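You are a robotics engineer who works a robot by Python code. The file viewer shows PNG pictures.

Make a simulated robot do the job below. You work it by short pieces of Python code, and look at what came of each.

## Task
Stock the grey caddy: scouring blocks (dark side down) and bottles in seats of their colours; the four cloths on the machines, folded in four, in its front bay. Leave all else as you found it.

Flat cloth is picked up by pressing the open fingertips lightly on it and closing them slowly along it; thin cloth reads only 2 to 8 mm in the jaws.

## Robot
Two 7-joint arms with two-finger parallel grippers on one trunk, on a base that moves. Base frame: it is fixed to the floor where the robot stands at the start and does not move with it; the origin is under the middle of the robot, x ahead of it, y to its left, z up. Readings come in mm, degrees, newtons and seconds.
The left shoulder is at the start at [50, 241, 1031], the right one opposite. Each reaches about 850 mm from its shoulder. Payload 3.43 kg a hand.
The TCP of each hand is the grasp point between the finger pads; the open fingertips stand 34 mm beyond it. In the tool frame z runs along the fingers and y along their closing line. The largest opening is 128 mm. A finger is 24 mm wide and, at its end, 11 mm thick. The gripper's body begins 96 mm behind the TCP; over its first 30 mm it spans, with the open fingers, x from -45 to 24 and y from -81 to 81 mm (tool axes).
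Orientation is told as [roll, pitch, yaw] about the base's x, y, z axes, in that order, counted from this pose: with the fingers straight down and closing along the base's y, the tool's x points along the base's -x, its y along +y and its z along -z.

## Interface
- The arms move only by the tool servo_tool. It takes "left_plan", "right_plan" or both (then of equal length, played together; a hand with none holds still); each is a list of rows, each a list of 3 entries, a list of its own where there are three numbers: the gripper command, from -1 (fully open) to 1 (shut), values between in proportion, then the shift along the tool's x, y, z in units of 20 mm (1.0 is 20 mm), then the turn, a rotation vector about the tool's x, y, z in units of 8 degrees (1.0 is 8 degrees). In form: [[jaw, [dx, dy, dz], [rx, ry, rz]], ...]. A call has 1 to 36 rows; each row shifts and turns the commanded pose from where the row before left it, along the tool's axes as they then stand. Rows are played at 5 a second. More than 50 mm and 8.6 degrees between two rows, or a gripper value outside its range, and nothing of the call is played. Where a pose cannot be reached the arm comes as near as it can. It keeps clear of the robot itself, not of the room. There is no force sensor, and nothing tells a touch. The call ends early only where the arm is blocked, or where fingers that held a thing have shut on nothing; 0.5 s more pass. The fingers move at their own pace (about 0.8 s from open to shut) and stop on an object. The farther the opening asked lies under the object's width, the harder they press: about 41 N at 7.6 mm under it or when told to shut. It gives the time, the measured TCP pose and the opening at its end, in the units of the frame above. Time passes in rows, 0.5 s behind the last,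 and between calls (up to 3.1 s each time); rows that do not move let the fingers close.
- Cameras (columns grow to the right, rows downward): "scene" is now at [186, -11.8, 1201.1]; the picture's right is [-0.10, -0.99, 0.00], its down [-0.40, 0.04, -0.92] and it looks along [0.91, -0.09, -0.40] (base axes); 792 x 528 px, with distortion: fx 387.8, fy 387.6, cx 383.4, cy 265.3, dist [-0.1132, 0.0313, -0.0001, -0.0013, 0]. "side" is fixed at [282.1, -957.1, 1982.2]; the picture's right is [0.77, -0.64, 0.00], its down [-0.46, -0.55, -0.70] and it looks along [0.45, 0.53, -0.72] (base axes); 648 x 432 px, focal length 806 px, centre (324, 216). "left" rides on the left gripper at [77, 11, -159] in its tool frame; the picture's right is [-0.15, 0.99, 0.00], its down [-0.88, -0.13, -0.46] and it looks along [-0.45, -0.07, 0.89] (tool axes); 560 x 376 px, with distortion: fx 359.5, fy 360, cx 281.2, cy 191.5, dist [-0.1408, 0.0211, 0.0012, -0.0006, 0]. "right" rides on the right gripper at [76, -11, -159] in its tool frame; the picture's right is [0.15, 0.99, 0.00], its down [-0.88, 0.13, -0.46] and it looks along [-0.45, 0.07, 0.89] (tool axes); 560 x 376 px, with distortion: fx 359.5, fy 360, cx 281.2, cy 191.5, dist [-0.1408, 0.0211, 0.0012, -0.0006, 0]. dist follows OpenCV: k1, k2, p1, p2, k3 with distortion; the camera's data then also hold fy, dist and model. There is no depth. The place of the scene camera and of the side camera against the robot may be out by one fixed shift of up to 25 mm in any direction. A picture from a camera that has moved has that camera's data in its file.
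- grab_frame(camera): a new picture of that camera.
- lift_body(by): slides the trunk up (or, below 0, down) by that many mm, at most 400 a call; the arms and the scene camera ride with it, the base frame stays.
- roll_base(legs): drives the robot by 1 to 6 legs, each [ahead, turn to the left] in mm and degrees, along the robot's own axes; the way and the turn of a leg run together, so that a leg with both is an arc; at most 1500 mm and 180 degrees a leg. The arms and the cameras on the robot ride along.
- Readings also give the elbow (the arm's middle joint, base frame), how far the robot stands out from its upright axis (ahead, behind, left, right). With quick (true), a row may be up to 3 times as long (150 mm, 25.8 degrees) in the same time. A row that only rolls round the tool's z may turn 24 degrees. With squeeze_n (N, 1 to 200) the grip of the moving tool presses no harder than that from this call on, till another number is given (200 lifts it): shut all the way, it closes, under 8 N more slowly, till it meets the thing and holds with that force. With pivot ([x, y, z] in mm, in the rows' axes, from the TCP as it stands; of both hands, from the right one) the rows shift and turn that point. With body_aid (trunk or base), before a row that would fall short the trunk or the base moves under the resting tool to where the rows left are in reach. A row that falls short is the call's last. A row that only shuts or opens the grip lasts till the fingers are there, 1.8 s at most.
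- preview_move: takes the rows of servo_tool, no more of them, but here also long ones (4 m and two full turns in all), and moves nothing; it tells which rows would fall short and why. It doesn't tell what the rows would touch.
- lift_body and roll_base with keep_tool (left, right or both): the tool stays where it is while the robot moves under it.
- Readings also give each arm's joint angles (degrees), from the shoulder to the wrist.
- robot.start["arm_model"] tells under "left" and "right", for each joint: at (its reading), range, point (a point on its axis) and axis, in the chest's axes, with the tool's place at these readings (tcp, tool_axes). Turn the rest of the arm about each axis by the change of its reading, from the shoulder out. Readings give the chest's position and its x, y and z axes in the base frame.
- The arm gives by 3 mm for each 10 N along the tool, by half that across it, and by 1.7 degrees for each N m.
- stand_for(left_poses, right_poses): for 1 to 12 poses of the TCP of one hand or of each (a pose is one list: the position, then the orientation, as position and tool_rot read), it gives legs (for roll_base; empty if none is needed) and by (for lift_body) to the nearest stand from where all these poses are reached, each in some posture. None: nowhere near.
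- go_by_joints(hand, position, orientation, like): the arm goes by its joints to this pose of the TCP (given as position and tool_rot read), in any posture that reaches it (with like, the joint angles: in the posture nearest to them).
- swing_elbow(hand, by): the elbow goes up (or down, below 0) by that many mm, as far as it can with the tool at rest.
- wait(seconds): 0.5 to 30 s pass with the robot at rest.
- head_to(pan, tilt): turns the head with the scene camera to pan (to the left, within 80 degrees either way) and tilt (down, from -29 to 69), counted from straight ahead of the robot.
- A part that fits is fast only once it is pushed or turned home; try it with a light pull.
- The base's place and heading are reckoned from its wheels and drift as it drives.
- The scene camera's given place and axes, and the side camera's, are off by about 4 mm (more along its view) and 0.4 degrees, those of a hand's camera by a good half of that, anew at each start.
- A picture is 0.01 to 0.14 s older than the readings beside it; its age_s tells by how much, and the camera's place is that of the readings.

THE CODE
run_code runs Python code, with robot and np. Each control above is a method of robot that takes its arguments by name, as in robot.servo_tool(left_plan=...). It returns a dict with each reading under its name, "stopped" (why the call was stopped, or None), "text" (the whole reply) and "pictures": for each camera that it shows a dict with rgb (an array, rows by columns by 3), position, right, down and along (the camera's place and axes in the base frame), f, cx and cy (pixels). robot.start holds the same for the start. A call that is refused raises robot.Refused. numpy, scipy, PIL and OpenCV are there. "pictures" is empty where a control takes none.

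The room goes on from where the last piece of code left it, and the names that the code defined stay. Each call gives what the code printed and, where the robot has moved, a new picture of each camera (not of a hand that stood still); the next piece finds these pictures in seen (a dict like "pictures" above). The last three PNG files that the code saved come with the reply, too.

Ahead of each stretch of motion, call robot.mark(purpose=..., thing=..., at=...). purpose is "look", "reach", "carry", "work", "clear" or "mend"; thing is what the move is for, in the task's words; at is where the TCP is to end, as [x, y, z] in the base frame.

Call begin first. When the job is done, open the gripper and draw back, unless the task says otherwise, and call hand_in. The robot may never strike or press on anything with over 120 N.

Request:
begin()

```text
The code runs in /workdir/runs/start0.
t: 0.0
left_position: [413.5, 150.8, 1040.7]
left_tool_rot: [0.0, 0.1, 0.0]
left_gripper_width: 128.0
left_joint angles: [136.2, 32.5, -106.7, 93.2, -51.4, 98.0, -122.4]
left_elbow: [242.0, 392.0, 1223.0]
right_position: [407.7, -166.9, 1109.8]
right_tool_rot: [0.0, 0.0, 0.0]
right_gripper_width: 128.0
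right_joint angles: [153.0, 26.2, -123.9, 83.3, -37.1, 99.6, -135.6]
right_elbow: [190.0, -363.0, 1280.0]
trunk travel left (down, up): [-202.0, 199.0]
robot x, y, heading: [0.4, 1.3, -0.0]
stands out: [460.0, 280.0, 460.0, 440.0]
chest position: [0.0, 0.0, 1030.9]
chest axes: [[1.0, 0.0, 0.0], [0.0, 1.0, 0.0], [0.0, 0.0, 1.0]]
head pan, tilt: [-5.8, 23.5]
at 0 s; pictures: scene, right, left, side
```

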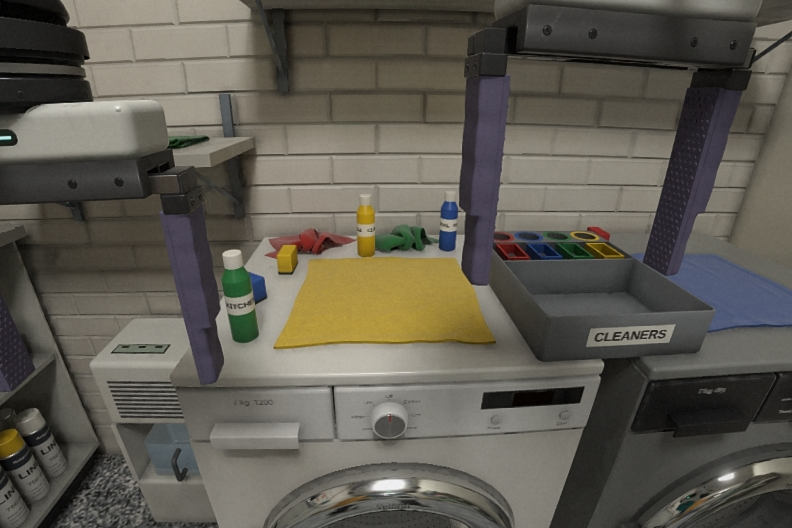

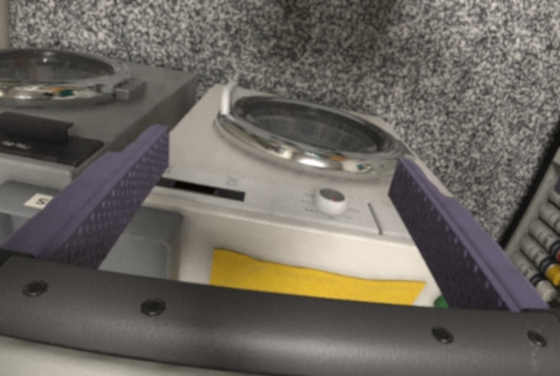

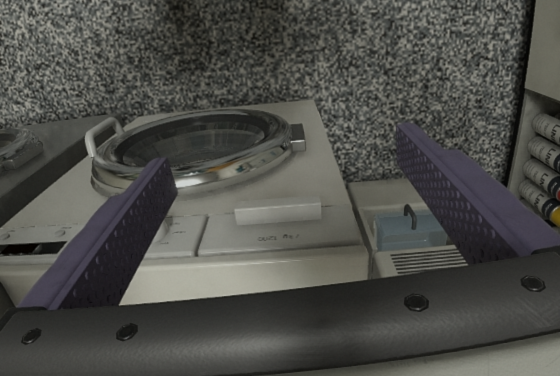

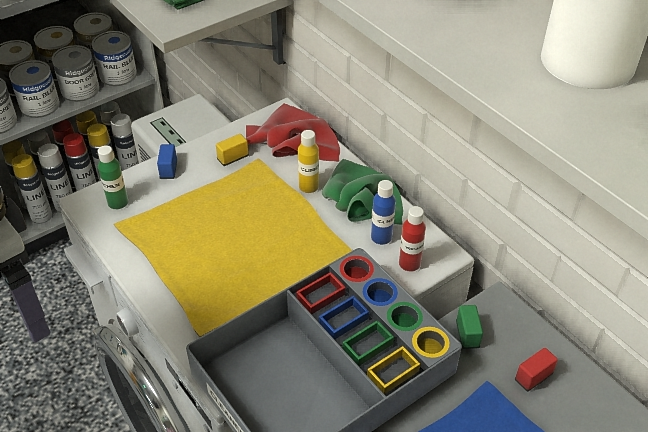

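```python
import numpy as np, cv2, json
from PIL import Image
print(robot.start.keys())
for k,v in robot.start['pictures'].items():
    print(k, {a:(b if a!='rgb' else b.shape) for a,b in v.items()})
print(robot.start['arm_model'])
print(robot.start['text'])
P=robot.start['pictures']
Image.fromarray(P['scene']['rgb']).resize((1584,1056),Image.LANCZOS).save('scene0.png')
Image.fromarray(P['side']['rgb']).resize((1620,1080),Image.LANCZOS).save('side0.png')
print([m for m in dir(robot) if not m.startswith('_')])
```

```text
dict_keys(['stopped', 'text', 't', 'left_position', 'left_tool_rot', 'left_gripper_width', 'left_joint angles', 'left_elbow', 'right_position', 'right_tool_rot', 'right_gripper_width', 'right_joint angles', 'right_elbow', 'trunk travel left (down, up)', 'robot x, y, heading', 'stands out', 'chest position', 'chest axes', 'head pan, tilt', 'pictures', 'arm_model'])
scene {'position': array([ 186. ,  -11.8, 1201.1]), 'right': array([-0.1006, -0.9949,  0.    ]), 'down': array([-0.3965,  0.0401, -0.9172]), 'along': array([ 0.9125, -0.0923, -0.3985]), 'f': 387.8, 'cx': 383.4, 'cy': 265.3, 'fy': 387.6, 'dist': array([-1.132e-01,  3.130e-02, -1.000e-04, -1.300e-03,  0.000e+00]), 'model': 'radial', 'age_s': 0.045, 'rgb': (528, 792, 3)}
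right {'position': array([ 330.8, -178.4, 1268.6]), 'right': array([-0.1451,  0.9895,  0.001 ]), 'down': array([0.8816, 0.1288, 0.4541]), 'along': array([ 0.4492,  0.0669, -0.8909]), 'f': 359.5, 'cx': 281.2, 'cy': 191.5, 'fy': 360.0, 'dist': array([-0.1408,  0.0211,  0.0012, -0.0006,  0.    ]), 'model': 'radial', 'age_s': 0.036, 'rgb': (376, 560, 3)}
left {'position': array([ 337.4,  163.2, 1199.4]), 'right': array([1.462e-01, 9.893e-01, 2.000e-04]), 'down': array([ 0.8819, -0.1304,  0.4532]), 'along': array([ 0.4483, -0.0661, -0.8914]), 'f': 359.5, 'cx': 281.2, 'cy': 191.5, 'fy': 360.0, 'dist': array([-0.1408,  0.0211,  0.0012, -0.0006,  0.    ]), 'model': 'radial', 'age_s': 0.044, 'rgb': (376, 560, 3)}
side {'position': array([ 282.1, -957.1, 1982.2]), 'right': array([ 0.7671, -0.6415,  0.    ]), 'down': array([-0.4608, -0.551 , -0.6957]), 'along': array([ 0.4463,  0.5337, -0.7183]), 'f': 806.1, 'cx': 324.0, 'cy': 216.0, 'age_s': 0.095, 'rgb': (432, 648, 3)}
{'left': {'at': [136.16, 32.54, -106.69, 93.19, -51.42, 98.02, -122.37], 'range': [[-66.0, 170.0], [-23.0, 147.0], [-147.0, 147.0], [2.0, 144.0], [-164.0, 164.0], [-115.0, 115.0], [-172.0, 172.0]], 'point': [[50.0, 176.8, 0.0], [50.0, 241.2, 0.0], [104.3, 291.2, 56.5], [242.3, 391.7, 191.9], [305.5, 321.3, 217.6], [413.8, 150.7, 245.8], [413.7, 150.7, 190.8]], 'axis': [[0.0, -1.0, 0.0], [-0.7212, 0.0, 0.6927], [-0.5839, -0.5379, -0.608], [0.5838, 0.2421, -0.7749], [-0.5307, 0.8362, -0.1385], [0.8444, 0.5357, -0.0011], [0.0015, -0.0003, 1.0]], 'slides': [False, False, False, False, False, False, False], 'tcp': [413.4, 150.8, 9.8], 'tool_axes': [[-1.0, -0.0004, 0.0015], [-0.0004, 1.0, 0.0003], [-0.0015, 0.0003, -1.0]]}, 'right': {'at': [153.01, 26.18, -123.87, 83.31, -37.15, 99.58, -135.65], 'range': [[-66.0, 170.0],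 [-23.0, 147.0], [-147.0, 147.0], [2.0, 144.0], [-164.0, 164.0], [-115.0, 115.0], [-172.0, 172.0]], 'point': [[50.0, -176.7, 0.0], [50.0, -241.1, 0.0], [87.9, -282.2, 74.4], [189.5, -363.0, 249.4], [263.8, -307.4, 281.0], [407.8, -166.9, 314.9], [407.8, -166.9, 259.9]], 'axis': [[0.0, -1.0, 0.0], [0.8911, 0.0, -0.4538], [0.4073, -0.4413, 0.7996], [-0.6283, 0.5001, 0.596], [0.7058, 0.6886, 0.1662], [-0.6984, 0.7157, 0.0006], [-0.0005, 0.0004, -1.0]], 'slides': [False, False, False, False, False, False, False], 'tcp': [407.7, -166.9, 78.9], 'tool_axes': [[-1.0, 0.0009, 0.0005], [0.0009, 1.0, 0.0004], [-0.0005, 0.0004, -1.0]]}}
t: 0.0
left_position: [413.5, 150.8, 1040.7]
left_tool_rot: [0.0, 0.1, 0.0]
left_gripper_width: 128.0
left_joint angles: [136.2, 32.5, -106.7, 93.2, -51.4, 98.0, -122.4]
left_elbow: [242.0, 392.0, 1223.0]
right_position: [407.7, -166.9, 1109.8]
right_tool_rot: [0.0, 0.0, 0.0]
right_gripper_width: 128.0
right_joint angles: [153.0, 26.2, -123.9, 83.3, -37.1, 99.6, -135.6]
right_elbow: [190.0, -363.0, 1280.0]
trunk travel left (down, up): [-202.0, 199.0]
robot x, y, heading: [0.4, 1.3, -0.0]
stands out: [460.0, 280.0, 460.0, 440.0]
chest position: [0.0, 0.0, 1030.9]
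chest axes: [[1.0, 0.0, 0.0], [0.0, 1.0, 0.0], [0.0, 0.0, 1.0]]
head pan, tilt: [-5.8, 23.5]
['Refused', 'start']
at 0 s; pictures: scene0.png, side0.png
```

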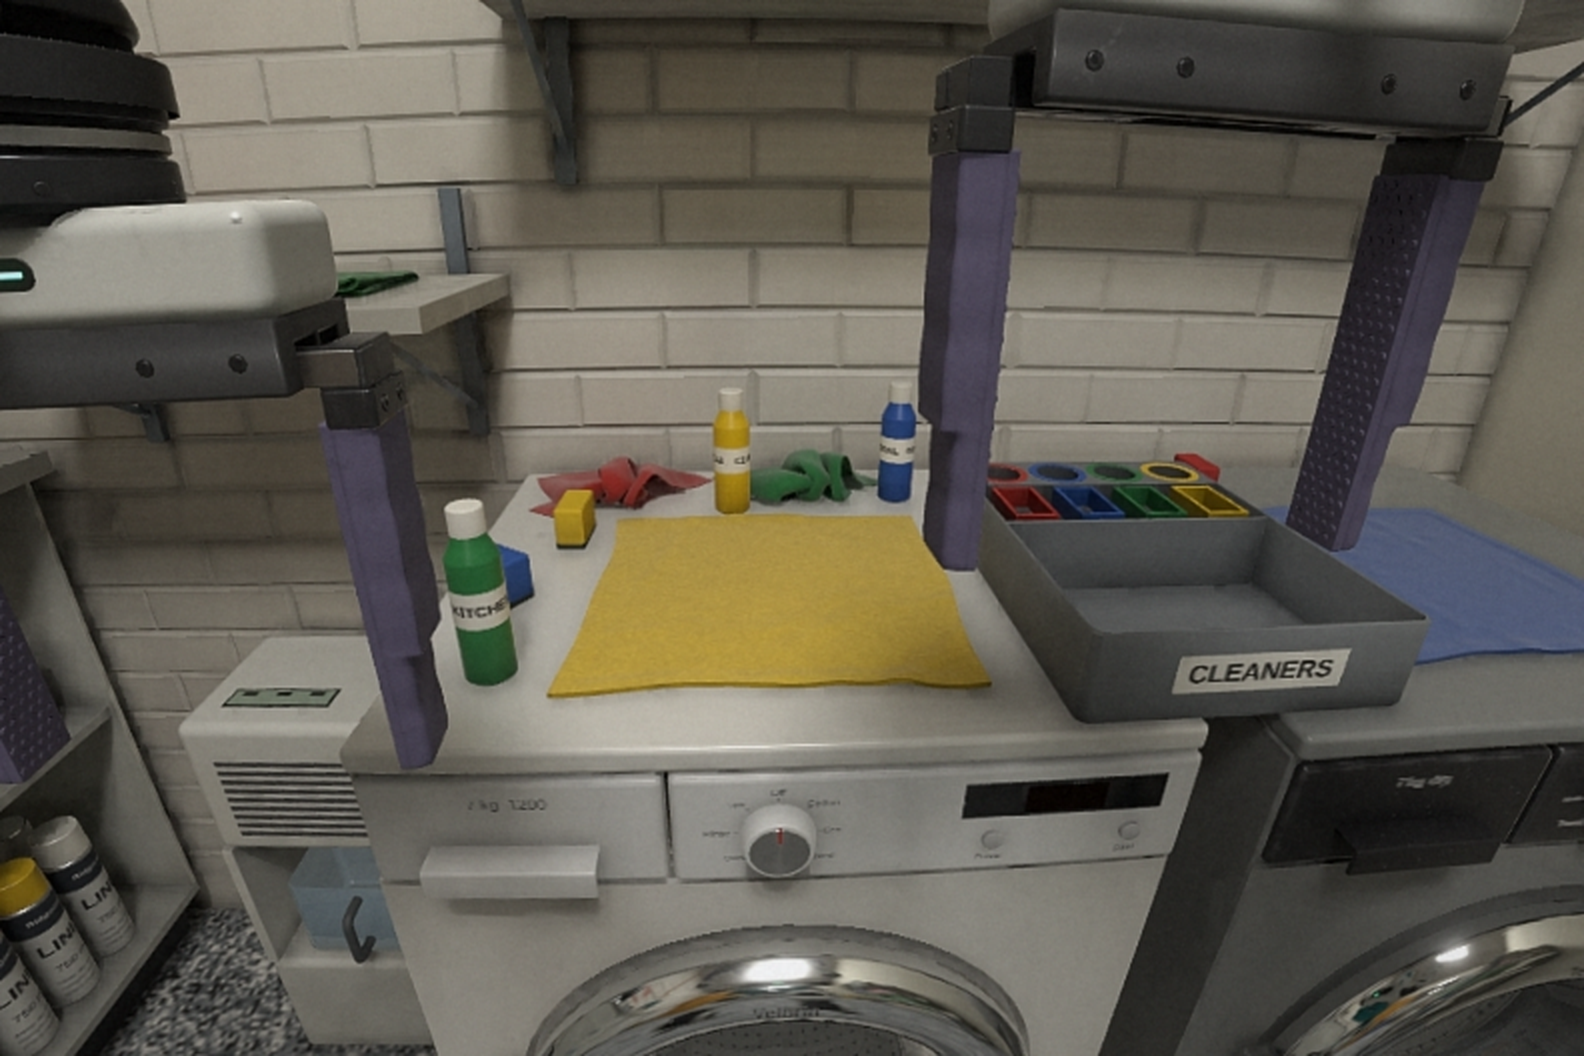

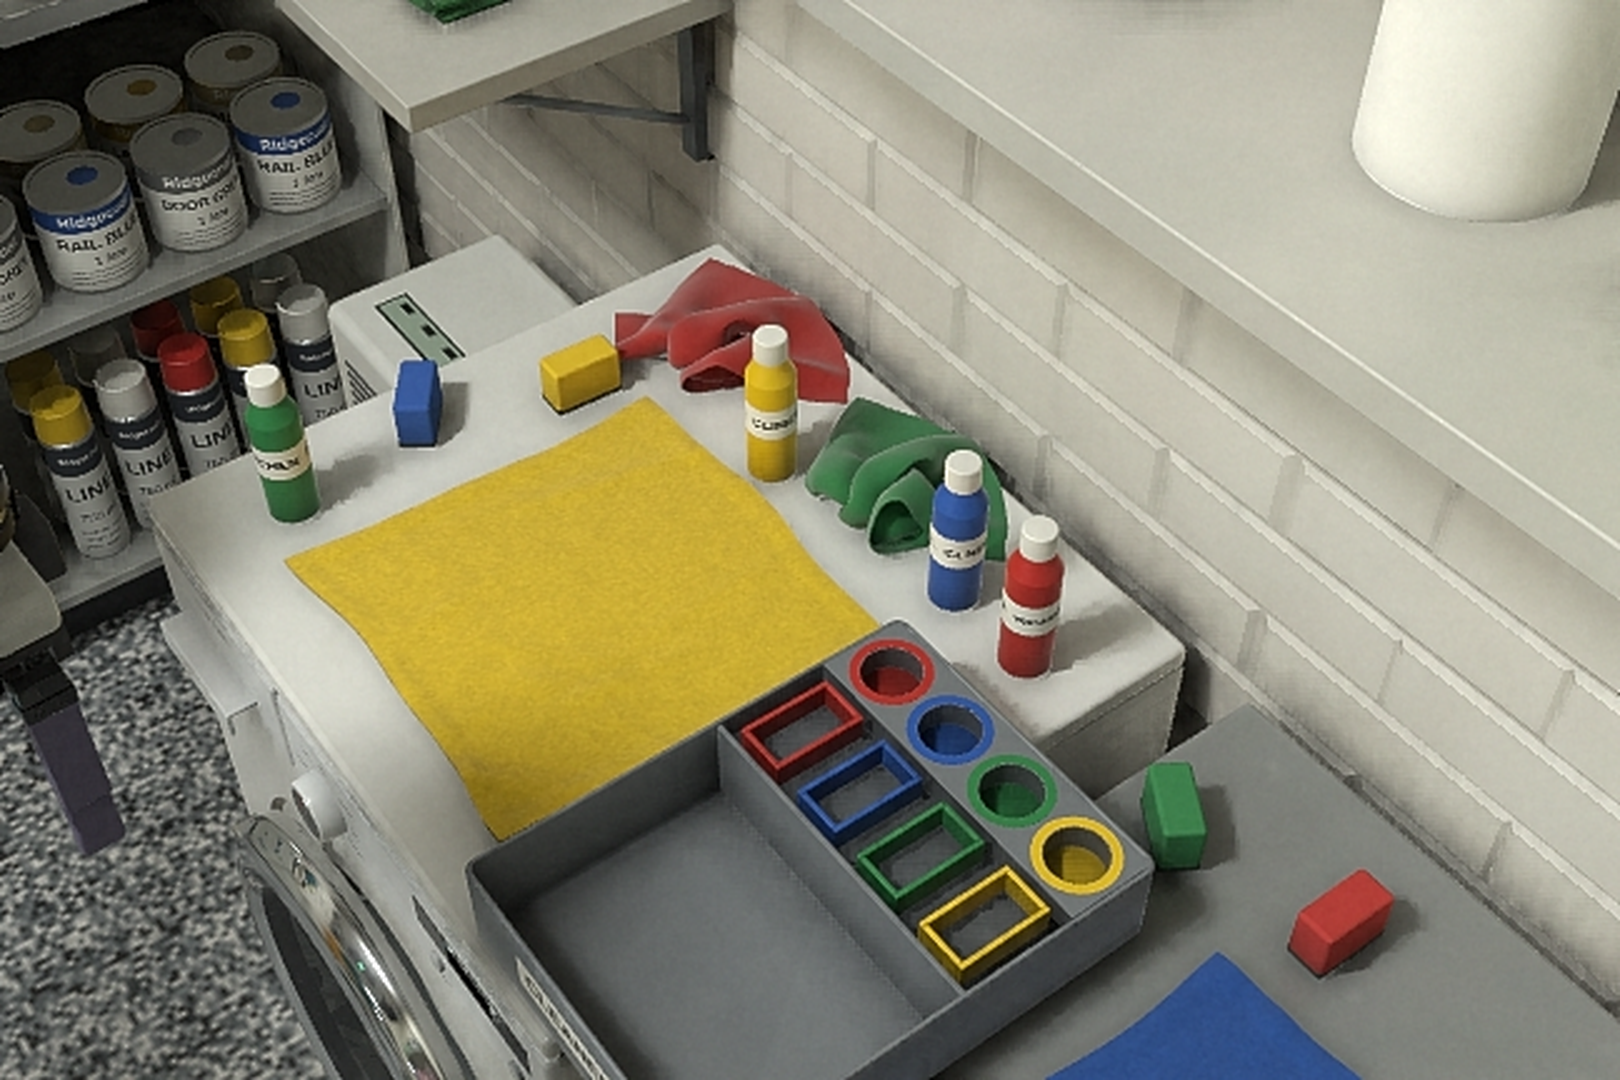

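```python
from scipy.spatial.transform import Rotation as R
from scipy.optimize import least_squares
np.set_printoptions(precision=1,suppress=True,linewidth=160)
def Kd(c):
    K=np.array([[c['f'],0,c['cx']],[0,c.get('fy',c['f']),c['cy']],[0,0,1.]])
    return K,np.array(c.get('dist',np.zeros(5)),float)
def Rc(c):
    M=np.array([c['right'],c['down'],c['along']],float)
    u,s,vt=np.linalg.svd(M); return u@vt
def ray(c,uv):
    K,d=Kd(c)
    p=cv2.undistortPointsIter(np.array(uv,float).reshape(-1,1,2),K,d,None,None,(3,50,1e-9)).reshape(-1,2)
    v=np.c_[p,np.ones(len(p))]@Rc(c)
    v/=np.linalg.norm(v,axis=1)[:,None]
    return v if np.ndim(uv)>1 else v[0]
def onz(c,uv,z):
    v=np.atleast_2d(ray(c,uv)); o=np.array(c['position'],float)
    t=(z-o[2])/v[:,2]; p=o+t[:,None]*v
    return p if np.ndim(uv)>1 else p[0]
def proj(c,X):
    K,d=Kd(c); X2=np.atleast_2d(np.array(X,float))
    Y=(X2-np.array(c['position']))@Rc(c).T
    p,_=cv2.projectPoints(Y.reshape(-1,1,3),np.zeros(3),np.zeros(3),K,d)
    p=p.reshape(-1,2)
    return p if np.ndim(X)>1 else p[0]
def tri(obs):
    A=np.zeros((3,3));b=np.zeros(3)
    for c,uv in obs:
        v=ray(c,uv);M=np.eye(3)-np.outer(v,v);A+=M;b+=M@np.array(c['position'])
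    X=np.linalg.solve(A,b)
    return X,[np.round(proj(c,X)-np.array(uv),1) for c,uv in obs]
def crop(c,x0,y0,x1,y1,s,name,grid=10,pts=None,gain=1.0):
    im=c['rgb'] if isinstance(c,dict) else c
    a=im[y0:y1,x0:x1]
    if gain!=1: a=np.clip(255*(a/255.)**(1/gain),0,255).astype(np.uint8)
    a=cv2.resize(a,None,fx=s,fy=s,interpolation=cv2.INTER_CUBIC).copy()
    if grid:
        for x in range((x0//grid+1)*grid,x1,grid):
            X=int((x-x0+.5)*s); cv2.line(a,(X,0),(X,8),(255,255,0),1); cv2.putText(a,str(x),(X-12,20),0,0.38,(255,255,0),1)
        for y in range((y0//grid+1)*grid,y1,grid):
            Y=int((y-y0+.5)*s); cv2.line(a,(0,Y),(8,Y),(255,255,0),1); cv2.putText(a,str(y),(10,Y+4),0,0.38,(255,255,0),1)
    if pts is not None:
        for p in pts:
            cv2.circle(a,(int((p[0]-x0+.5)*s),int((p[1]-y0+.5)*s)),2,(255,0,255),-1)
    Image.fromarray(a).save(name)
S0=P['scene'];D0=P['side']
def sc(x,y): return ((x+.5)/2-.5,(y+.5)/2-.5)
def sd(x,y): return ((x+.5)/2.5-.5,(y+.5)/2.5-.5)
pairs={'ycloth FL':(sc(549,695),sd(286,561)),'ycloth BL':(sc(619,520),sd(646,396)),'ycloth FR':(sc(990,684),sd(497,838)),
'green cap':(sc(464,505),sd(263,373)),'yel cap':(sc(731,391),sd(770,333)),'blue cap':(sc(902,384),sd(963,459)),
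'caddy FL top':(sc(1090,631),sd(470,864)),'red ring':(sc(1003,472),sd(891,672)),'blue ring':(sc(1057,472),sd(950,730)),'green ring':(sc(1115,472),sd(1011,791)),'yel ring':(sc(1169,471),sd(1077,854)),
'blue cloth BL':(sc(1268,509),sd(1219,953)),'washer BL':(sc(528,475),sd(718,244))}
for k,(a,b) in pairs.items():
    print(k,*tri([(S0,a),(D0,b)]))
crop(S0,480,210,720,370,6,'a.png')
crop(D0,270,230,480,430,6,'b.png')
crop(S0,200,180,480,370,5,'c.png')
```

```text
ycloth FL [648.7  96.9 880.8] [array([-0.6, -0.7]), array([0.1, 0.7])]
ycloth BL [967.1  71.  881.6] [array([-0.6, -0.6]), array([0.2, 0.9])]
ycloth FR [ 628.6 -217.2  881.4] [array([-0.4, -0.4]), array([-0.1,  0.5])]
green cap [ 686.5  145.9 1012.8] [array([-1.3, -1.3]), array([0.5, 1.2])]
yel cap [ 998.4  -54.  1011.9] [array([-0.6, -0.7]), array([0.2, 1. ])]
blue cap [1016.1 -245.1 1011.6] [array([-0.5, -0.6]), array([0.1, 0.9])]
caddy FL top [ 586.7 -263.6  945. ] [array([0.8, 0.9]), array([ 0.2, -1. ])]
red ring [ 885.6 -319.3  950.1] [array([-0.2, -0.2]), array([0. , 0.3])]
blue ring [ 885.  -378.5  947.5] [array([0.3, 0.3]), array([ 0. , -0.5])]
green ring [ 880.8 -440.4  947.6] [array([0.2, 0.2]), array([ 0. , -0.3])]
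yel ring [ 879.  -501.5  947.4] [array([0.3, 0.3]), array([ 0.1, -0.6])]
blue cloth BL [ 885.3 -613.4  918.4] [array([-7.9, -8.3]), array([-2.8, 15.8])]
washer BL [1141.9  199.7  875.9] [array([-0.2, -0.2]), array([0.1, 0.2])]
at 0 s; pictures: a.png, b.png, c.png
```

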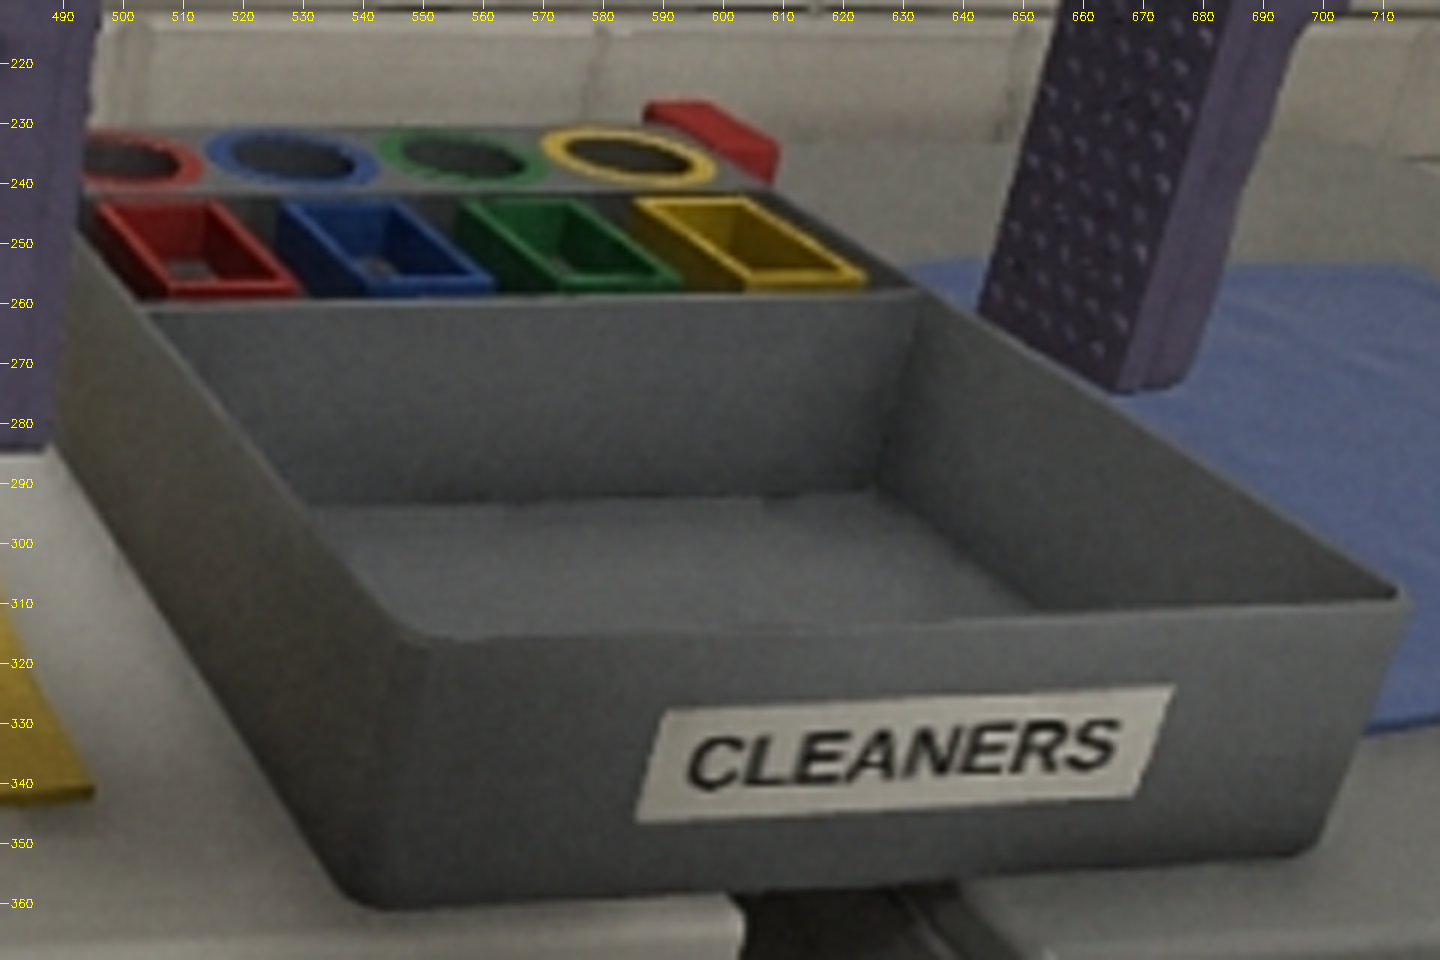

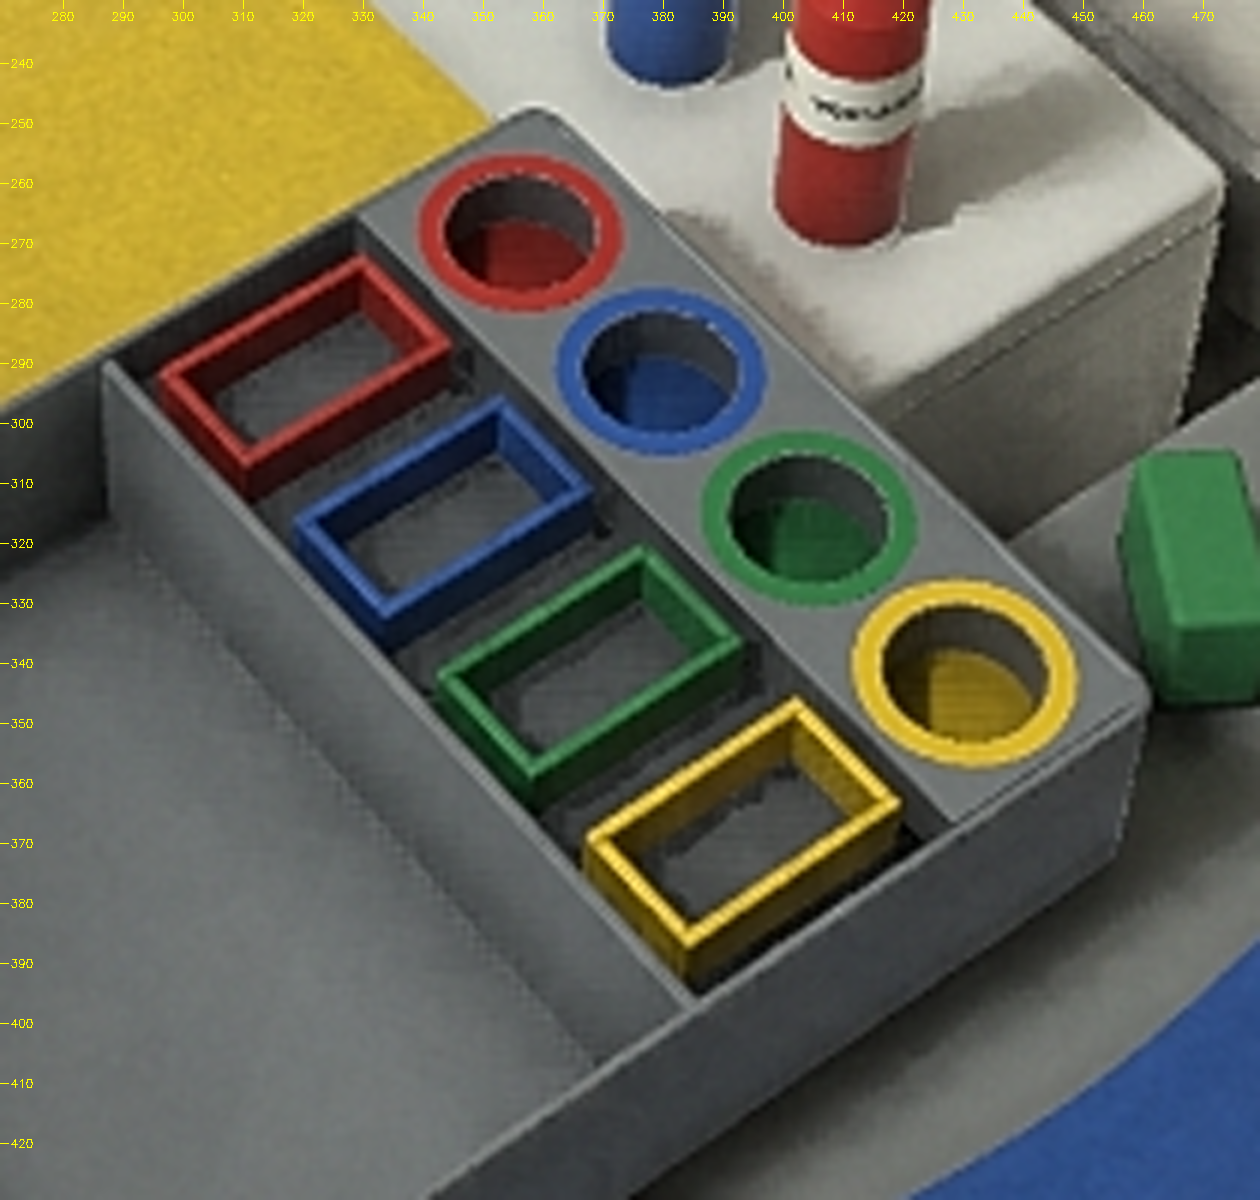

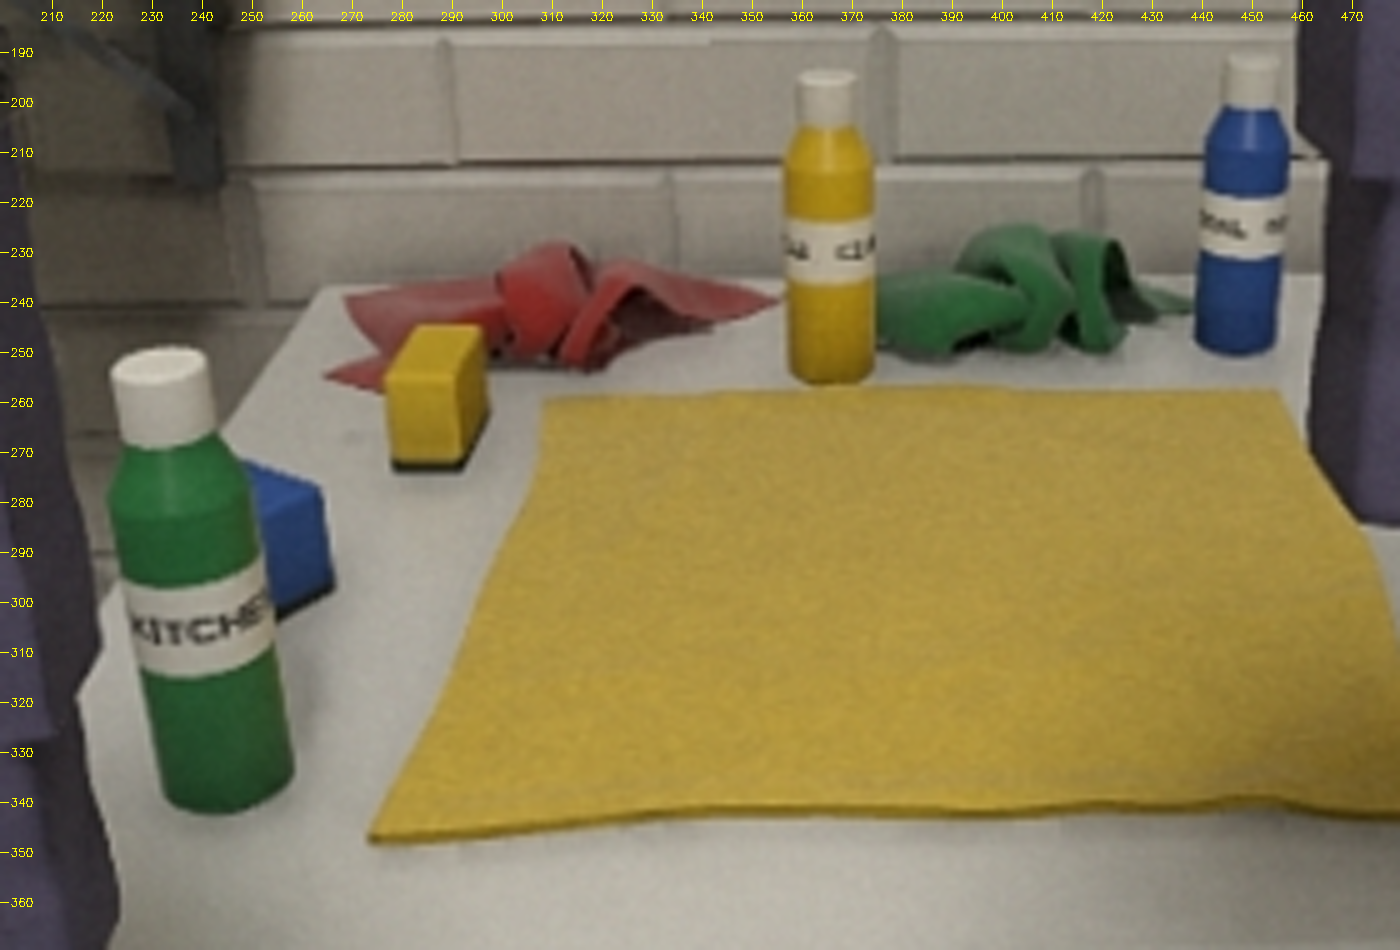

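```python
L0=P['left'];R0=P['right']
crop(R0,0,100,560,330,3,'a.png',grid=20)
crop(L0,0,100,560,330,3,'b.png',grid=20)
def Rt(rpy):
    return R.from_euler('xyz',rpy,degrees=True).as_matrix()@np.diag([-1.,1,-1])
def tips(pos,rpy,w):
    M=Rt(rpy);out=[]
    for s in(-1,1):
        for x in(-12,12):
            for y in(w/2,w/2+11):
                out.append(np.array(pos)+M@np.array([x,s*y,34]))
    return np.array(out)
st=robot.start
tl=tips(st['left_position'],st['left_tool_rot'],128);tr=tips(st['right_position'],st['right_tool_rot'],128)
print(proj(S0,tl),proj(S0,tr),proj(D0,tl),proj(L0,tl),proj(R0,tr))
ims=[]
for (c,box,pp) in [(S0,(180,340,260,400),proj(S0,tl)),(S0,(440,240,520,300),proj(S0,tr)),(S0,(620,230,700,290),proj(S0,tr)),(D0,(0,300,80,360),proj(D0,tl))]:
    crop(c,*box,9,'t.png',pts=pp); ims.append(np.array(Image.open('t.png')))
Image.fromarray(np.vstack([np.hstack(ims[:2]),np.hstack(ims[2:])])).save('c.png')
import os; os.remove('t.png')
```

```text
[[222.6 380. ]
 [237.1 379.4]
 [213.8 402.2]
 [229.3 401.5]
 [ 57.9 385.6]
 [ 43.9 386.1]
 [ 36.4 408.1]
 [ 21.  408.7]] [[636.4 282.8]
 [648.5 282.1]
 [658.5 297.4]
 [671.3 296.5]
 [478.4 291.6]
 [463.4 292.4]
 [490.2 308.5]
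 [474.  309.5]] [[-17.3 238.8]
 [-14.5 242.6]
 [-31.4 245.8]
 [-28.7 249.7]
 [-48.2 196.8]
 [-50.7 193.4]
 [-61.8 203.1]
 [-64.3 199.6]] [[178.1 192. ]
 [161.1 194.3]
 [167.1 155.5]
 [149.4 158.3]
 [390.1 163.5]
 [408.4 161.1]
 [389.2 124.2]
 [408.5 121.8]] [[170.4 164.4]
 [152.1 162. ]
 [171.1 125.1]
 [151.9 122.8]
 [382.2 192.4]
 [399.1 194.7]
 [393.  156.1]
 [410.6 158.8]]
at 0 s; pictures: a.png, b.png, c.png
```

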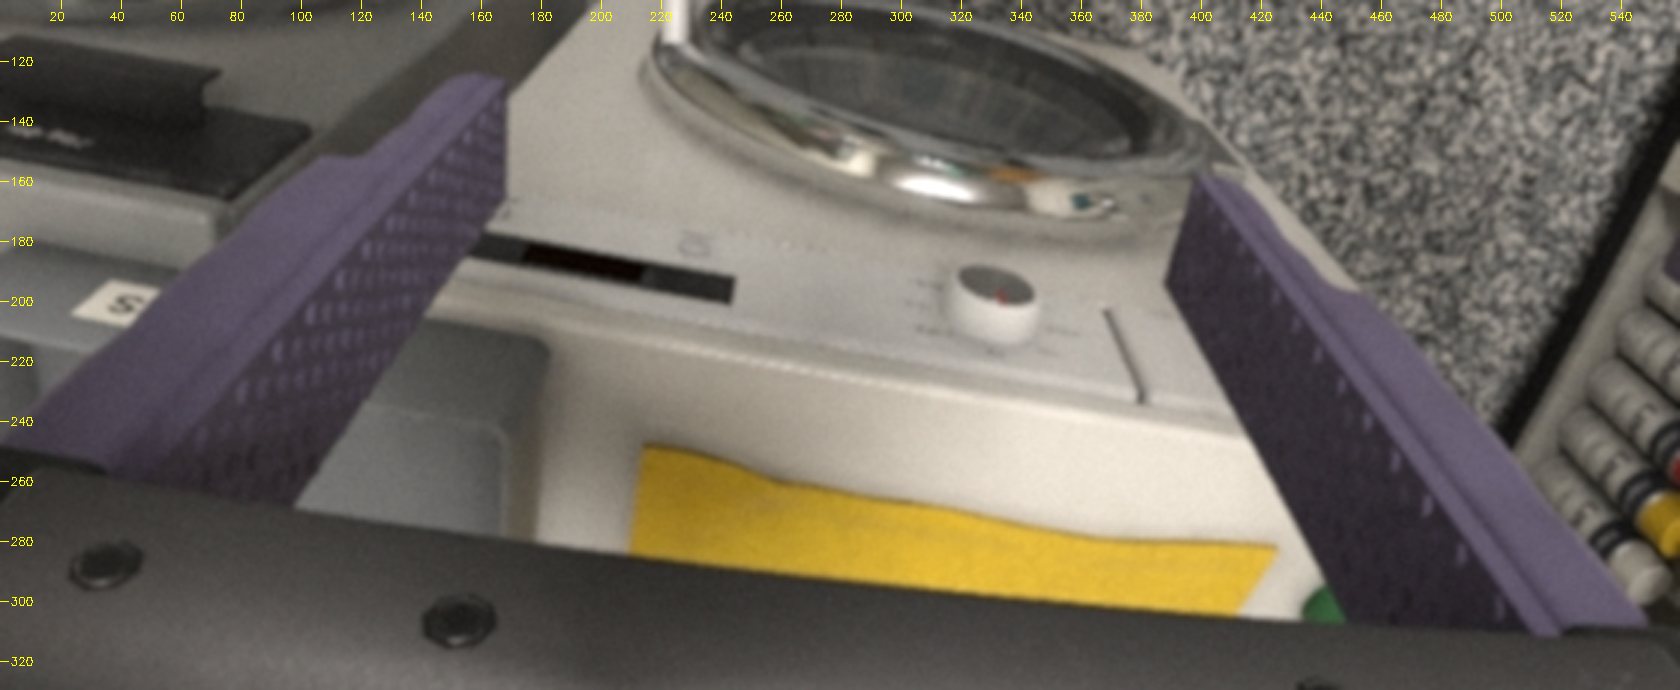

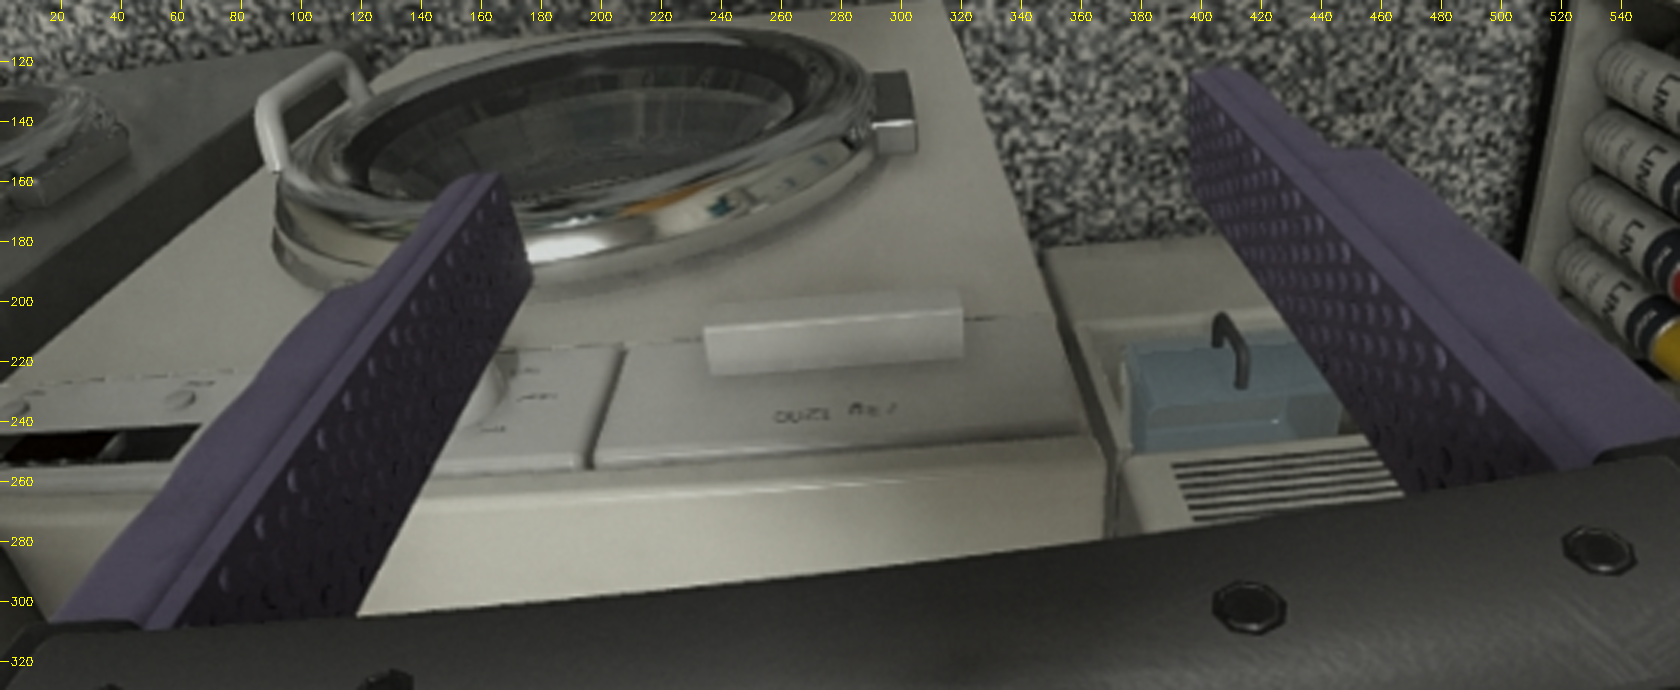

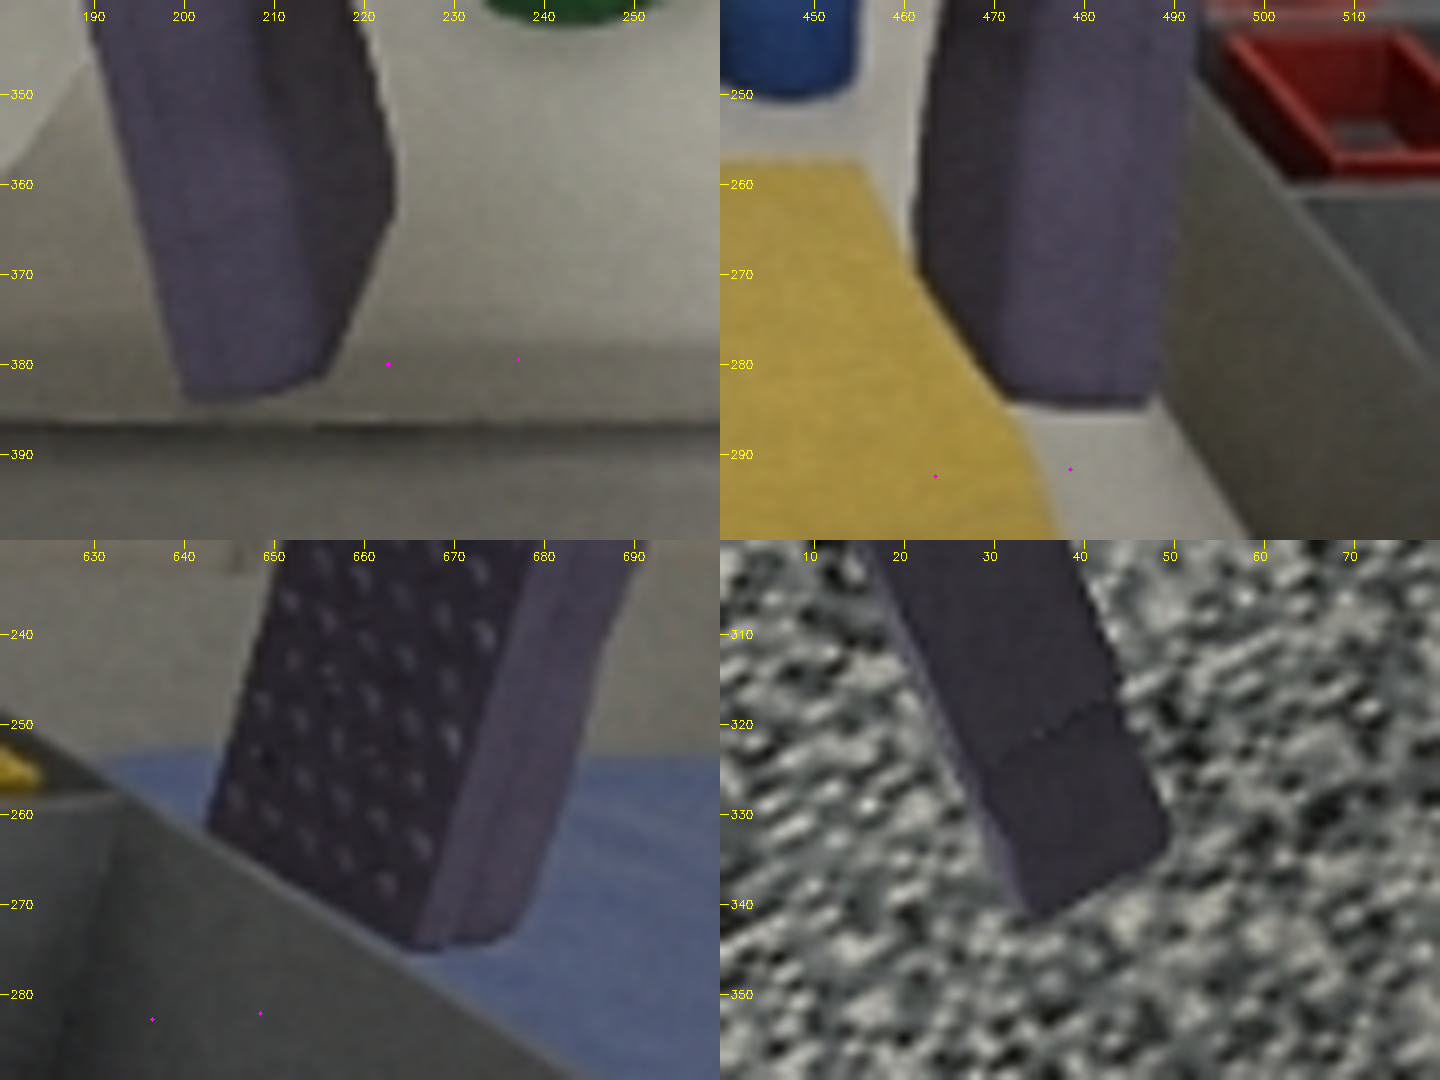

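```python
print(proj(D0,tr))
def adj(c,dp,dr):
    c2=dict(c); c2['position']=np.array(c['position'])+dp
    M=R.from_rotvec(np.radians(dr)).as_matrix()@Rc(c).T
    c2['right'],c2['down'],c2['along']=M[:,0],M[:,1],M[:,2]
    return c2
def tp(pos,rpy,v): return np.array(pos)+Rt(rpy)@np.array(v,float)
lp,lr,rp,rr=st['left_position'],st['left_tool_rot'],st['right_position'],st['right_tool_rot']
known=[('S',tp(lp,lr,[11,-64,34]),(200.3,384.3)),('S',tp(lp,lr,[11,-75,33]),(216,381.5)),('S',tp(lp,lr,[-11,-75,33]),(223.5,362)),
('S',tp(rp,rr,[11,64,34]),(487.5,285)),('S',tp(rp,rr,[11,75,33]),(471,284)),('S',tp(rp,rr,[-11,75,33]),(461,270)),
('S',tp(rp,rr,[-11,-64,34]),(642.5,262)),('S',tp(rp,rr,[11,-64,34]),(665.5,275.5)),('S',tp(rp,rr,[11,-75,33]),(677,273.5)),
('D',tp(rp,rr,[11,-75,33]),(35,342)),('D',tp(rp,rr,[-11,-75,33]),(50,333.5))]
multi=[[('S',(273.5,347)),('D',sd(286,561)),('R',(425,282))],[('S',(495,341.5)),('D',sd(497,838)),('R',(214.5,247.8))],
[('S',(308,259)),('D',sd(646,396))],[('S',sc(464,505)),('D',sd(263,373))],[('S',(365,195)),('D',sd(770,333))],[('S',(450,191.7)),('D',sd(963,459))],
[('S',(528.5,235.7)),('D',(379.5,291.7))],[('S',(557,235.5)),('D',(404.3,316))],[('S',(584.5,235.3)),('D',(430.2,341.6))],
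[('S',(496,243)),('D',(329.5,272.5))],[('S',(585.5,242.7)),('D',(402,346.8))],[('S',(604,242.7)),('D',(418.7,363.2))],[('S',(623,255.3)),('D',(384,386.5))],[('S',(604.5,255.7)),('D',(367.7,369))],
[('S',(503.5,260.7)),('D',(287.5,290.5))],[('S',(632.5,258)),('D',(385.5,397.3))],
[('S',sc(965,786)),('R',(243.8,201))],[('S',sc(962,819)),('R',(244.5,192.5))],
[('S',sc(667,773)),('R',(380.5,234)),('L',(196,255.5))],
[('S',sc(421,871)),('L',(320.5,202.7))],[('S',sc(598,871)),('L',(234.5,209))],
[('S',sc(779,850)),('R',(331.5,194.7))]]
C0={'S':S0,'D':D0,'L':L0,'R':R0}
def cams(x):
    return {'S':adj(S0,x[0:3]+x[3:6],x[6:9]),'D':adj(D0,x[0:3]+x[9:12],x[12:15]),'L':adj(L0,x[15:18],x[18:21]),'R':adj(R0,x[21:24],x[24:27])}
X0=np.array([tri([(C0[k],uv) for k,uv in m])[0] for m in multi])
sig=np.r_[[15]*3,[3]*3,[.3]*3,[3]*3,[.3]*3,[1.5]*3,[.2]*3,[1.5]*3,[.2]*3]
def res(x):
    C=cams(x);r=[x[:27]/sig]
    for k,X,uv in known: r.append((proj(C[k],X)-uv)/1.5)
    for m,X in zip(multi,x[27:].reshape(-1,3)):
        for k,uv in m: r.append((proj(C[k],X)-uv)/0.7)
    return np.concatenate(r)
s=least_squares(res,np.r_[np.zeros(27),X0.ravel()],loss='soft_l1')
np.set_printoptions(precision=2)
print(s.x[:27].reshape(-1,3)); print(s.x[27:].reshape(-1,3)); print(res(s.x)[27:].reshape(-1,2).T)
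CC=cams(s.x); xcal=s.x[:27].copy()
```

```text
[[ 60.  338.4]
 [ 63.8 343.5]
 [ 43.8 347.8]
 [ 47.5 353. ]
 [ 18.8 282.6]
 [ 15.4 278.1]
 [  3.1 290.9]
 [ -0.2 286.3]]
[[  4.95  -5.54 -18.06]
 [ -0.69   0.3   -0.22]
 [  0.07   0.18   0.07]
 [  0.9   -0.52  -0.25]
 [ -0.23  -0.19  -0.01]
 [  0.38  -1.3    0.32]
 [ -0.17  -0.09  -0.08]
 [  0.36   0.55  -0.85]
 [  0.01   0.02   0.05]]
[[ 661.89   95.28  853.25]
 [ 639.3  -225.85  856.8 ]
 [ 982.35   69.3   855.58]
 [ 698.    142.67  988.31]
 [1011.59  -58.73  988.5 ]
 [1029.97 -250.49  987.98]
 [ 896.33 -386.58  924.37]
 [ 893.13 -448.66  924.33]
 [ 889.79 -510.33  924.26]
 [ 859.7  -302.43  924.54]
 [ 850.15 -488.42  922.82]
 [ 847.67 -527.54  923.67]
 [ 779.99 -522.92  922.97]
 [ 781.72 -484.69  923.07]
 [ 782.36 -286.59  921.56]
 [ 770.28 -536.86  920.82]
 [ 585.56 -194.32  809.4 ]
 [ 588.37 -196.5   776.18]
 [ 600.46   10.35  828.48]
 [ 578.63  178.87  771.75]
 [ 573.67   59.79  768.26]
 [ 572.04  -63.14  778.45]]
[[ 0.02  0.1   0.7   0.26  0.02  0.05 -0.3  -1.25  0.19 -0.27 -0.1   0.04 -0.1  -0.26  0.05  0.09  0.71  0.35 -0.1  -0.16  0.1  -0.36  0.11 -0.52  0.08  0.16
   0.01  0.06  0.01  0.05  0.01  0.31  0.    0.23  0.03 -0.4  -0.07  0.2   0.05  0.13  0.03 -0.14 -0.01  0.32  0.08  0.37  0.3  -0.21 -0.17 -0.6  -0.59 -0.06
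  -0.04 -0.04 -0.33 -0.31  0.23  0.22]
 [-0.14  0.53  0.2  -0.22  0.05 -0.34  0.42 -0.17 -0.21  0.13 -0.    0.1  -0.65 -0.22 -0.8   1.54  0.02  0.4  -0.51 -0.17  0.29 -0.42  0.49 -0.64  0.66  0.19
  -0.2   0.07 -0.07  0.06 -0.06  0.38 -0.44  0.27 -0.28 -0.49  0.49  0.24 -0.26  0.15 -0.16 -0.16  0.2   0.39 -0.41  0.25  0.39 -0.14 -0.22 -0.56 -0.24 -0.33
   0.05  0.06  0.51  0.62  0.19  0.27]]
at 0 s; pictures: none, as the robot has not moved
```

```python
np.set_printoptions(precision=1)
def cal(name,c):
    # apply the fitted corrections
    if name=='side': return adj(c,xcal[0:3]+xcal[9:12],xcal[12:15])
    if name=='scene':
        M0=Rc(S0).T; M=Rc(c).T
        return adj(c,xcal[0:3]+M@M0.T@xcal[3:6],M@M0.T@xcal[6:9])
    c0,i=(L0,15) if name=='left' else (R0,21)
    M0=Rc(c0).T; M=Rc(c).T
    return adj(c,M@M0.T@xcal[i:i+3],M@M0.T@xcal[i+3:i+6])
def ortho(c,z,x0,x1,y0,y1,s,name=None,grid=50,pts=None,gain=1.0):
    # picture: up = +x, left = +y
    xs=x1-(np.arange(int((x1-x0)*s))+.5)/s; ys=y1-(np.arange(int((y1-y0)*s))+.5)/s
    XX,YY=np.meshgrid(xs,ys,indexing='ij')
    Q=(np.stack([XX,YY,np.full_like(XX,z)],-1)-np.array(c['position']))@Rc(c).T
    K,d=Kd(c); a=Q[...,0]/Q[...,2]; b=Q[...,1]/Q[...,2]; r2=a*a+b*b
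    f=1+d[0]*r2+d[1]*r2*r2
    u=K[0,0]*(a*f+2*d[2]*a*b+d[3]*(r2+2*a*a))+K[0,2]; v=K[1,1]*(b*f+d[2]*(r2+2*b*b)+2*d[3]*a*b)+K[1,2]
    u[(Q[...,2]<=0)|(r2>3)]=-100
    im=cv2.remap(c['rgb'],u.astype(np.float32),v.astype(np.float32),cv2.INTER_CUBIC)
    if gain!=1: im=np.clip(255*(im/255.)**(1/gain),0,255).astype(np.uint8)
    if grid:
        ov=im.copy()
        for x in range(int(np.ceil(x0/grid))*grid,int(x1),grid):
            Y=int((x1-x)*s); cv2.line(ov,(0,Y),(im.shape[1],Y),(255,255,255),1)
        for y in range(int(np.ceil(y0/grid))*grid,int(y1),grid):
            X=int((y1-y)*s); cv2.line(ov,(X,0),(X,im.shape[0]),(255,255,255),1)
        im=cv2.addWeighted(ov,.3,im,.7,0)
        for x in range(int(np.ceil(x0/grid))*grid,int(x1),grid):
            cv2.putText(im,str(x),(2,int((x1-x)*s)-2),0,0.42,(0,255,255),1)
        for y in range(int(np.ceil(y0/grid))*grid,int(y1),grid):
            cv2.putText(im,str(y),(int((y1-y)*s)+2,12),0,0.42,(0,255,255),1)
    if pts is not None:
        for p in pts: cv2.circle(im,(int((y1-p[1])*s),int((x1-p[0])*s)),3,(255,0,255),-1)
    if name: Image.fromarray(im).save(name)
    return im
S0c,D0c=cal('scene',S0),cal('side',D0)
ortho(D0c,854,520,1220,-900,300,1.3,'a.png')
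robot.mark(purpose='look',thing='blue cloth and the right machine',at=st['right_position'])
r=robot.head_to(pan=-48,tilt=33)
print(r['text'])
S1=cal('scene',r['pictures']['scene']) if 'scene' in r['pictures'] else cal('scene',robot.grab_frame(camera='scene')['pictures']['scene'])
ortho(S1,854,450,1220,-1100,0,1.3,'b.png')
```

```text
t: 1.5
left_position: [413.5, 150.8, 1040.7]
left_tool_rot: [0.0, 0.1, 0.0]
left_gripper_width: 128.0
left_joint angles: [136.2, 32.5, -106.7, 93.2, -51.4, 98.0, -122.4]
left_elbow: [242.0, 392.0, 1223.0]
right_position: [407.7, -166.9, 1109.8]
right_tool_rot: [0.0, 0.0, 0.0]
right_gripper_width: 128.0
right_joint angles: [153.0, 26.2, -123.9, 83.3, -37.1, 99.6, -135.7]
right_elbow: [190.0, -363.0, 1280.0]
trunk travel left (down, up): [-202.0, 199.0]
robot x, y, heading: [0.4, 1.3, -0.0]
stands out: [460.0, 280.0, 460.0, 440.0]
chest position: [0.0, 0.0, 1030.9]
chest axes: [[1.0, 0.0, 0.0], [0.0, 1.0, 0.0], [0.0, 0.0, 1.0]]
head pan, tilt: [-48.1, 33.0]
at 1 s; pictures: scene, side, a.png, b.png
```

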